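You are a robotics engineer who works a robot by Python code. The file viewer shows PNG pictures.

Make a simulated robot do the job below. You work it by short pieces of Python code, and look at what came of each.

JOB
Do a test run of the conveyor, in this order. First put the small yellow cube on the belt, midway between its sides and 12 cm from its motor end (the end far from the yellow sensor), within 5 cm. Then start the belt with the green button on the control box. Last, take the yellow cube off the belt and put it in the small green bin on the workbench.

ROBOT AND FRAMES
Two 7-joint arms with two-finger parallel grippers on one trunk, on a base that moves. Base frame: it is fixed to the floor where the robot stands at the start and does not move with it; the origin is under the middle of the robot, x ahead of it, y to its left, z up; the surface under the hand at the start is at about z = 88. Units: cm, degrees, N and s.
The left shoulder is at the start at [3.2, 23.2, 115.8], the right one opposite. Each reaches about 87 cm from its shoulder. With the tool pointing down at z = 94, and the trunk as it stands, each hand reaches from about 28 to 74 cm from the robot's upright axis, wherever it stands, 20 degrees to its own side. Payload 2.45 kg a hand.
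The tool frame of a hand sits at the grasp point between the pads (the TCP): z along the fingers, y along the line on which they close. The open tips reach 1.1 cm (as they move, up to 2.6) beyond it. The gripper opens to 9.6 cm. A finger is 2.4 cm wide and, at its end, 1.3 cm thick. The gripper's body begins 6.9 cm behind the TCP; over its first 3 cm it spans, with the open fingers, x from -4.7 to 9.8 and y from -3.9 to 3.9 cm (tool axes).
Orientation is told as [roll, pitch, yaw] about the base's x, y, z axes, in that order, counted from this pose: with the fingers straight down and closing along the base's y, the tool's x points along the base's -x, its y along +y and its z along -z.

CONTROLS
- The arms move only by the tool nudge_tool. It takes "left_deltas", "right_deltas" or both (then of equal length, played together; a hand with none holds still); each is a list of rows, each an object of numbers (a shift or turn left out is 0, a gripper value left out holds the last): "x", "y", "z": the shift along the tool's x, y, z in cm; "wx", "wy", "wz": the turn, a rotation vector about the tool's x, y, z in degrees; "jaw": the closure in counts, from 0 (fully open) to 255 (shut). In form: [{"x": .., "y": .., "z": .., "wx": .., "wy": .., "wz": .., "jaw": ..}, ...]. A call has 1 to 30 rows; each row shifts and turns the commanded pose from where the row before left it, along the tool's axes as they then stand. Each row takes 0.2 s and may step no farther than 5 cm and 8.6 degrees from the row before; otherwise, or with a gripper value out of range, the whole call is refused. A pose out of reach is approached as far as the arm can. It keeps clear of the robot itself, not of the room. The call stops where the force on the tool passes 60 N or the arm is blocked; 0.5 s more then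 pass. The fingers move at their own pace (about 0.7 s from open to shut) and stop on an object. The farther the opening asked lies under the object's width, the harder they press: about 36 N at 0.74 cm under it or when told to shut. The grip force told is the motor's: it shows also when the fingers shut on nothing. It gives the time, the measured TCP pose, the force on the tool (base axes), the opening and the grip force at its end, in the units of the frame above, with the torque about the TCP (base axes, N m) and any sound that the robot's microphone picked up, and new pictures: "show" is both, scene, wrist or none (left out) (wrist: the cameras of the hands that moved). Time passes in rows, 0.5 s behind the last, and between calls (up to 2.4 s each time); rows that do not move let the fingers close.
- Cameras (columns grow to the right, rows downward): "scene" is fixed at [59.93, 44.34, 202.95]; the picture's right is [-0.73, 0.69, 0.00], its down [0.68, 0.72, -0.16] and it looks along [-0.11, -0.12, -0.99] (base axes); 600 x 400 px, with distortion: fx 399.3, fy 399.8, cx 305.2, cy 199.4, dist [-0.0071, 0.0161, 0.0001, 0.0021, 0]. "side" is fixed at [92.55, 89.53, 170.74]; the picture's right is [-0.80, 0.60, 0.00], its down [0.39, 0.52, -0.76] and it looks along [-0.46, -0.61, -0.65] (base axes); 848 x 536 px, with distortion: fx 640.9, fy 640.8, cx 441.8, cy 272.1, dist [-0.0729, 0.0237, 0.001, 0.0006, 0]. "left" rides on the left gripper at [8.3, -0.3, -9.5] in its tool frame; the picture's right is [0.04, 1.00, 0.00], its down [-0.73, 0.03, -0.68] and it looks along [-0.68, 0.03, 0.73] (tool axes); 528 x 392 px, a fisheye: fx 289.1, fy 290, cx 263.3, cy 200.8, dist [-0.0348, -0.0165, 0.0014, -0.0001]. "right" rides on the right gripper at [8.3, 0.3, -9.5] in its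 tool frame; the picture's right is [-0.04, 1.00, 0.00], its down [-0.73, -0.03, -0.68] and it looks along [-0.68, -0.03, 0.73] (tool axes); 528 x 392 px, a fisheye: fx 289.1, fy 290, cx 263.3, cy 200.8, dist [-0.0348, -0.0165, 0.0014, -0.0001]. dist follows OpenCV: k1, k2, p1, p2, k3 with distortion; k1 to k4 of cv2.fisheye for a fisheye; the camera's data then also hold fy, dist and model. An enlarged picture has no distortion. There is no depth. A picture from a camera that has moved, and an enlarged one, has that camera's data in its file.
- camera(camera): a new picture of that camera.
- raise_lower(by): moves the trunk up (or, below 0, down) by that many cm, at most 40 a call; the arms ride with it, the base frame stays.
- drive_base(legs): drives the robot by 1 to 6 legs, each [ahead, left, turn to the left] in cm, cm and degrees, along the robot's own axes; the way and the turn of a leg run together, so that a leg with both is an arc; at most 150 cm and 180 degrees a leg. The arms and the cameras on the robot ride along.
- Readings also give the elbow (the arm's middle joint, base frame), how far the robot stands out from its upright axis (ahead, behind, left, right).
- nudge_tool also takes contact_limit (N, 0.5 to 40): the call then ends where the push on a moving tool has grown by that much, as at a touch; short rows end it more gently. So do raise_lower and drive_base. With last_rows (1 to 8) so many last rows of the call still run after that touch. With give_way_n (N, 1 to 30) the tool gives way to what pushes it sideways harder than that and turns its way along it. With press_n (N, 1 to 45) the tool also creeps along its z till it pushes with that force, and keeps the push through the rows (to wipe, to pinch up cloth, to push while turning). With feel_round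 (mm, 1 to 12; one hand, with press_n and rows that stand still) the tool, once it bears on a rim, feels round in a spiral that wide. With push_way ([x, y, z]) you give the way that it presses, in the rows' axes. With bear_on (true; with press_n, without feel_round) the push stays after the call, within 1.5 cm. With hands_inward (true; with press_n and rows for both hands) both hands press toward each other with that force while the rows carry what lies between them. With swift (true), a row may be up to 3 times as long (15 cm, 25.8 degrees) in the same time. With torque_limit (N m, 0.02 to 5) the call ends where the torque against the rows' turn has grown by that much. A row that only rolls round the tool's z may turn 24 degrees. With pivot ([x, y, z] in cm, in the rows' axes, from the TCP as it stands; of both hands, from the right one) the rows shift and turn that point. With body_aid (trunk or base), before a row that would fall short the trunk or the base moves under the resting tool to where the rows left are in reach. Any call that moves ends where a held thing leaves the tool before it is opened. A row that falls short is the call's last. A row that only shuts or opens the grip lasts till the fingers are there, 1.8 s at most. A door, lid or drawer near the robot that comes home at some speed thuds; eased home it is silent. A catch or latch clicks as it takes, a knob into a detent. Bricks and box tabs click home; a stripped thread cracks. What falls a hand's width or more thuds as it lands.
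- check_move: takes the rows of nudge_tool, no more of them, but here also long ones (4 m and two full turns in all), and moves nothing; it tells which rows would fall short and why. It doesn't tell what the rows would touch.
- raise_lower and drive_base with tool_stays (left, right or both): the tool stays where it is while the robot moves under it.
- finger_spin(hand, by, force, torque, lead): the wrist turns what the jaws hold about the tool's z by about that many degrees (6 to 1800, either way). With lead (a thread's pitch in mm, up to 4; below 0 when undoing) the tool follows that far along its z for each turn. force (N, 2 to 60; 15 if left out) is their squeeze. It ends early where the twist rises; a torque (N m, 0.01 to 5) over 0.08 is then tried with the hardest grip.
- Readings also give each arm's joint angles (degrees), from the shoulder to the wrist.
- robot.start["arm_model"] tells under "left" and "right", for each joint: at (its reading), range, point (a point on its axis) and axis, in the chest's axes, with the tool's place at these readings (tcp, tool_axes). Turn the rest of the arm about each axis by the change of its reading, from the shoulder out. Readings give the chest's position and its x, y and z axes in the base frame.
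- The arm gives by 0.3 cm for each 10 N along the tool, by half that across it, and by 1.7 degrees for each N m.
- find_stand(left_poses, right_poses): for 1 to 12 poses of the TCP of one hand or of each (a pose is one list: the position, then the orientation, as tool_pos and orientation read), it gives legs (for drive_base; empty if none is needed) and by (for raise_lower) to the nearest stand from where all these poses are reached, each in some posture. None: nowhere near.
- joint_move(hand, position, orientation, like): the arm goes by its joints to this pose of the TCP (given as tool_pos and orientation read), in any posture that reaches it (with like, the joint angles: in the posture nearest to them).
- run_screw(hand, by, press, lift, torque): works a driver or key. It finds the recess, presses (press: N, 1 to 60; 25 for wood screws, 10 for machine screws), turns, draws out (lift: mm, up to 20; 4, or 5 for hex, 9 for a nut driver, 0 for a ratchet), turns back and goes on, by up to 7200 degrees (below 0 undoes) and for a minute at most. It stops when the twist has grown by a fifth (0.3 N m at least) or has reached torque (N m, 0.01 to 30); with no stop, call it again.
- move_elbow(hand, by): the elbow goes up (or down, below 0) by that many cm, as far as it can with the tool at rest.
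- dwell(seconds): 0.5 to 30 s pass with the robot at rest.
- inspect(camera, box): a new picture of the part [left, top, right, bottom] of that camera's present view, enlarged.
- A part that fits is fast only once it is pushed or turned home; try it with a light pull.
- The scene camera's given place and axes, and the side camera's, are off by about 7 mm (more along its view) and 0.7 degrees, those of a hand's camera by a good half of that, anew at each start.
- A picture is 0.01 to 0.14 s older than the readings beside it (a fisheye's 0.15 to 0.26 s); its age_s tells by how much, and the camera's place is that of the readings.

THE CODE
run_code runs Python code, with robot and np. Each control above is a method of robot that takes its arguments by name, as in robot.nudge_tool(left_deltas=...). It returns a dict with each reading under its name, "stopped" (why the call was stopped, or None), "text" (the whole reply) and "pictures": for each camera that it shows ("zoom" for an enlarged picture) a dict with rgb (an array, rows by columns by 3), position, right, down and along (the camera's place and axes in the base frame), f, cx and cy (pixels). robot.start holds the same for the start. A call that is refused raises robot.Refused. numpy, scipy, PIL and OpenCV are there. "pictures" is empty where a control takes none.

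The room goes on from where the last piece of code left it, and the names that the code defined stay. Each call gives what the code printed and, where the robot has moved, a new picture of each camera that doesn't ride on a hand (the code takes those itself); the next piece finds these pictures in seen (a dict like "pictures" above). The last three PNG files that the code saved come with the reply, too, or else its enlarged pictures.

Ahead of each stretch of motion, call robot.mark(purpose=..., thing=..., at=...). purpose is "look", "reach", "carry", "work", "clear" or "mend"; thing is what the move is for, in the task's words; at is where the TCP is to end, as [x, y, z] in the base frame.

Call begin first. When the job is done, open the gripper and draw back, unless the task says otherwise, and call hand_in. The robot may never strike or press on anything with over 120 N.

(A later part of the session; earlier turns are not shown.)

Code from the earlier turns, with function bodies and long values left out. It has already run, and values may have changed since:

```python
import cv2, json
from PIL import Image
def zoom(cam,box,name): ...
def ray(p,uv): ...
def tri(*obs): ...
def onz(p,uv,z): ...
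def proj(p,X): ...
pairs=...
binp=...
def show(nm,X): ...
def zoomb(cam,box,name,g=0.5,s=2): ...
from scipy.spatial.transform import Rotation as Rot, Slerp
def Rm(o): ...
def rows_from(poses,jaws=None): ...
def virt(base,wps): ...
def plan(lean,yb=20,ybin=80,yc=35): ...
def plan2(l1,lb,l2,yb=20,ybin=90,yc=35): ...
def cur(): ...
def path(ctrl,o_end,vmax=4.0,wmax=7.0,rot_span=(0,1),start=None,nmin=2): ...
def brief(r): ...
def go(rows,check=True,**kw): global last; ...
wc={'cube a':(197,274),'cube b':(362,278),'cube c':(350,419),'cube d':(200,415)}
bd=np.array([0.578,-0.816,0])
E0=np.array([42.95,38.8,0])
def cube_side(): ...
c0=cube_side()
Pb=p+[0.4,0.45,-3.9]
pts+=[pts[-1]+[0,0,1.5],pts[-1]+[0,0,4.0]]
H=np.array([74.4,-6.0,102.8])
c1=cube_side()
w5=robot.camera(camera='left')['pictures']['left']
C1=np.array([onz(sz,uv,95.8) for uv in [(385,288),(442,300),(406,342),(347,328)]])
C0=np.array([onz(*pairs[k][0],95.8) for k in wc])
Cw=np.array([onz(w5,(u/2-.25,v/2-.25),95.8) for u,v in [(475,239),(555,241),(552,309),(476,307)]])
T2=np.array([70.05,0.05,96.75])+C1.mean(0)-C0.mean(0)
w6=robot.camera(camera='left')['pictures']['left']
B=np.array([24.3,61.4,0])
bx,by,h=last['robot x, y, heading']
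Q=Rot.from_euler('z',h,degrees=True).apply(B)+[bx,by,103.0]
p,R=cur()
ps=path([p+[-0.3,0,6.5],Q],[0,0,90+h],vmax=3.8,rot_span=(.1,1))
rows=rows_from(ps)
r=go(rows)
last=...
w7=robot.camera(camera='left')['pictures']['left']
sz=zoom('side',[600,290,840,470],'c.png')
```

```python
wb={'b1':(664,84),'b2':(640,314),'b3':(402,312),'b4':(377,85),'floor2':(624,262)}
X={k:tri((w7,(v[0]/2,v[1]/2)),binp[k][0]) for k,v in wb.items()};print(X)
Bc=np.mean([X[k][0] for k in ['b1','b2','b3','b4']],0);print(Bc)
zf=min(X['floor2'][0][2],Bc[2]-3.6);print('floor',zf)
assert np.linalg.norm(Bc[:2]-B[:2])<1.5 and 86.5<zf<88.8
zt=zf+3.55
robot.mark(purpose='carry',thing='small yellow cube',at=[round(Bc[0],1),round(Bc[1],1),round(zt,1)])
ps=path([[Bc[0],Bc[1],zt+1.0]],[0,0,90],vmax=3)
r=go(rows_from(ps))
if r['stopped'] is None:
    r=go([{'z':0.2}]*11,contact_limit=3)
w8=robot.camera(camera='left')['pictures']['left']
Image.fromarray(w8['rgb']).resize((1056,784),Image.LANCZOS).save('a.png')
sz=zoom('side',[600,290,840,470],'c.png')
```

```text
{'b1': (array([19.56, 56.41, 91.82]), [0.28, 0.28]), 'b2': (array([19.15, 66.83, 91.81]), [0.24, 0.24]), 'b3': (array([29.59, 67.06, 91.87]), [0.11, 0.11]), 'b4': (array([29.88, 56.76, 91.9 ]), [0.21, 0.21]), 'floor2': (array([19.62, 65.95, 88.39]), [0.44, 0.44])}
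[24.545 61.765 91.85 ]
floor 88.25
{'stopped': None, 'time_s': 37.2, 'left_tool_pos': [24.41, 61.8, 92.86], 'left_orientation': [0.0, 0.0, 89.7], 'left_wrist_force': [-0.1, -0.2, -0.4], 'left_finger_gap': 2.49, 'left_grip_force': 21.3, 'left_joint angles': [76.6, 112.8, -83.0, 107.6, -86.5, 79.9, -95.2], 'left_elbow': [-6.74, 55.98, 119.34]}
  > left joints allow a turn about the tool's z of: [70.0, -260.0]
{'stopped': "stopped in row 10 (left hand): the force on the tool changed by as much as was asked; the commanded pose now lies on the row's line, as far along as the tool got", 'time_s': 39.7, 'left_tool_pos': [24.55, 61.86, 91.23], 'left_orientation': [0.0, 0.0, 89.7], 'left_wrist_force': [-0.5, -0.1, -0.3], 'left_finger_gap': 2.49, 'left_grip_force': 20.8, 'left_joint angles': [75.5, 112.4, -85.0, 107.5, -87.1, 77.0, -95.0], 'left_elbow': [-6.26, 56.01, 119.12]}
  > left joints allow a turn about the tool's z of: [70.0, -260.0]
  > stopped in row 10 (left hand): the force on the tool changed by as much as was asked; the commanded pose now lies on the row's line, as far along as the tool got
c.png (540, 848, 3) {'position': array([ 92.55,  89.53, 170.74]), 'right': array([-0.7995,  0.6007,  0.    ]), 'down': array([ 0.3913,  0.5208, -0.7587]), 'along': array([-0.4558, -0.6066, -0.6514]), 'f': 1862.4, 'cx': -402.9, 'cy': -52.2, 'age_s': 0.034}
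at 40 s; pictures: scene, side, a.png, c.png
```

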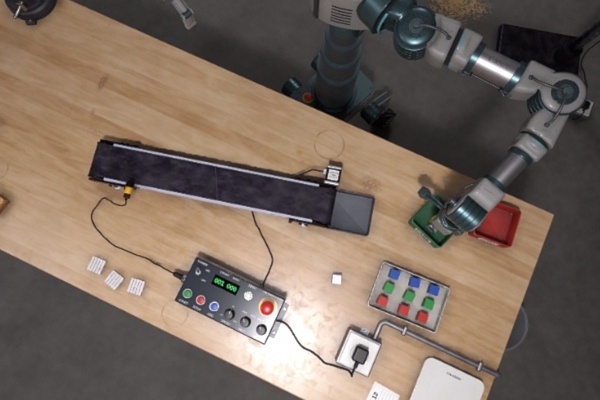

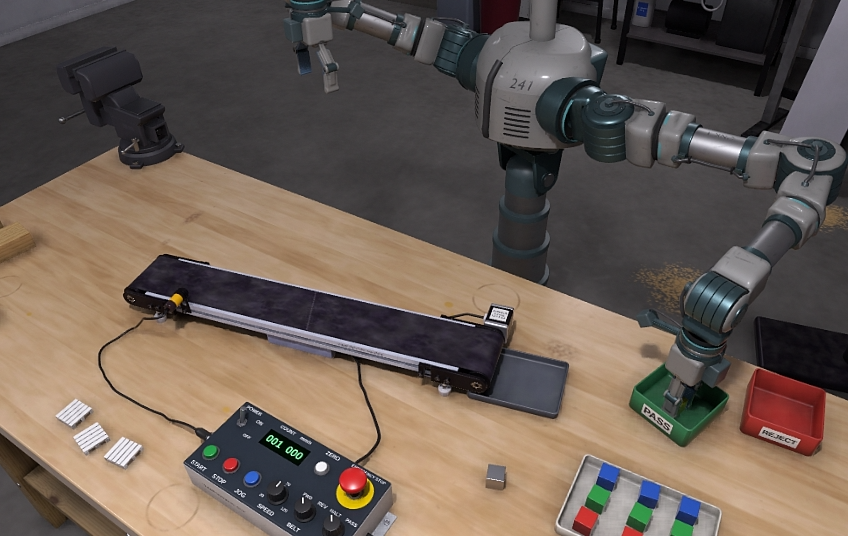

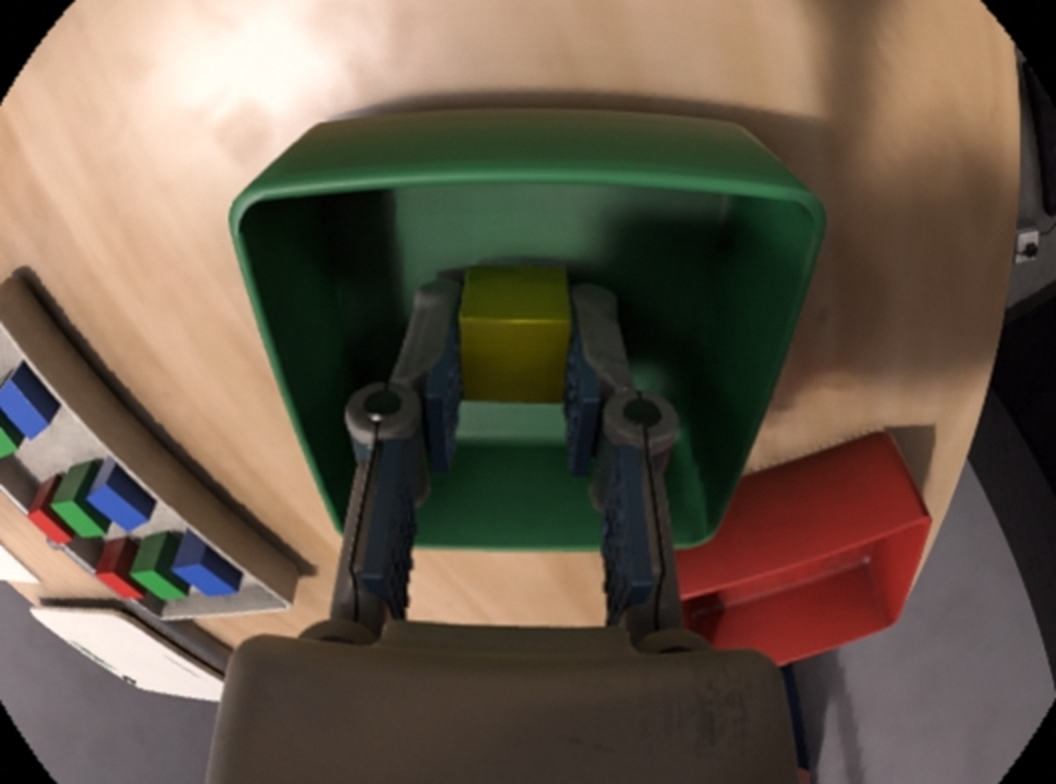

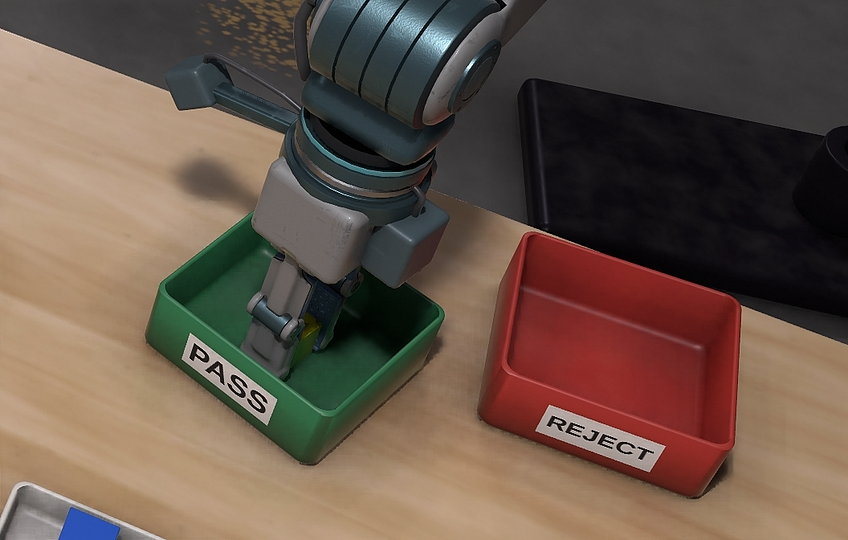

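```python
p,R=cur();U=p+[0,-3,17]
robot.mark(purpose='clear',thing='small yellow cube',at=U.round(1).tolist())
ps=path([p+[0,0,10],U],[0,0,90],vmax=3.8)
jaws=[148 if q[2]-p[2]<9 else 0 for q,_ in ps[1:]]
r=go([{'jaw':148}]+rows_from(ps,jaws))
zoom('side',[620,340,840,470],'a.png');zoom('side',[170,390,410,536],'b.png')
w9=robot.camera(camera='left')['pictures']['left'];Image.fromarray(w9['rgb']).save('c.png')
```

```text
{'stopped': None, 'time_s': 42.0, 'left_tool_pos': [24.56, 58.83, 108.19], 'left_orientation': [-0.1, 0.0, 90.2], 'left_wrist_force': [0.5, -0.5, 0.3], 'left_finger_gap': 9.59, 'left_grip_force': 0.0, 'left_joint angles': [74.8, 112.7, -55.4, 109.0, -77.4, 103.8, -89.5], 'left_elbow': [-6.44, 55.62, 120.82]}
  > left joints allow a turn about the tool's z of: [80.0, -290.0]
a.png (540, 848, 3) {'position': array([ 92.55,  89.53, 170.74]), 'right': array([-0.7995,  0.6007,  0.    ]), 'down': array([ 0.3913,  0.5208, -0.7587]), 'along': array([-0.4558, -0.6066, -0.6514]), 'f': 2352.7, 'cx': -657.9, 'cy': -229.4, 'age_s': 0.043}
b.png (540, 848, 3) {'position': array([ 92.55,  89.53, 170.74]), 'right': array([-0.7995,  0.6007,  0.    ]), 'down': array([ 0.3913,  0.5208, -0.7587]), 'along': array([-0.4558, -0.6066, -0.6514]), 'f': 2204.9, 'cx': 957.8, 'cy': -397.9, 'age_s': 0.043}
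at 42 s; pictures: scene, side, a.png, b.png, c.png
```

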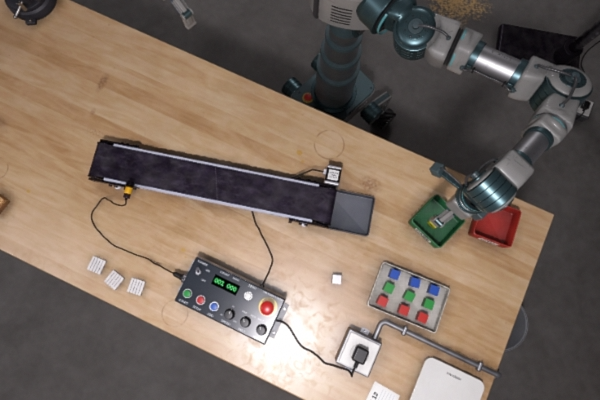

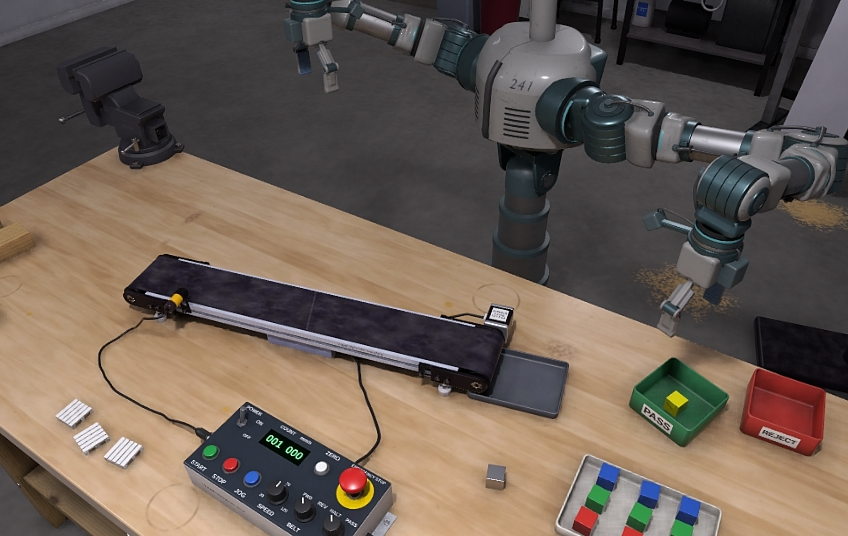

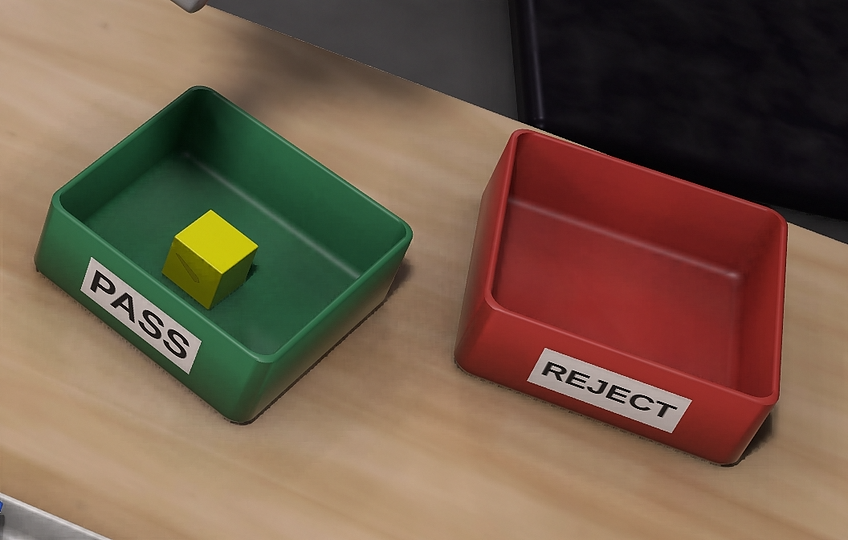

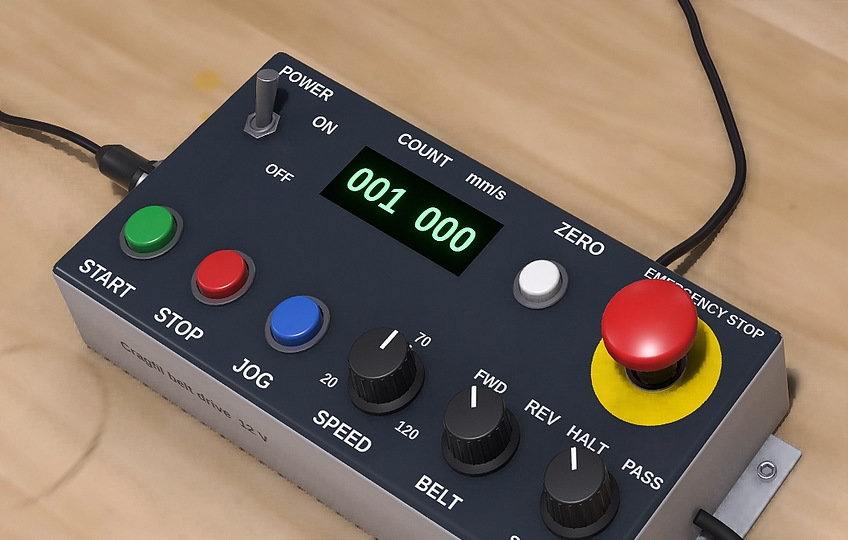

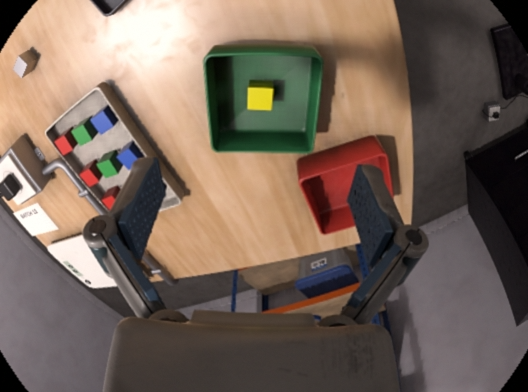

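Request:
hand_in()

```text
Handed in.
```

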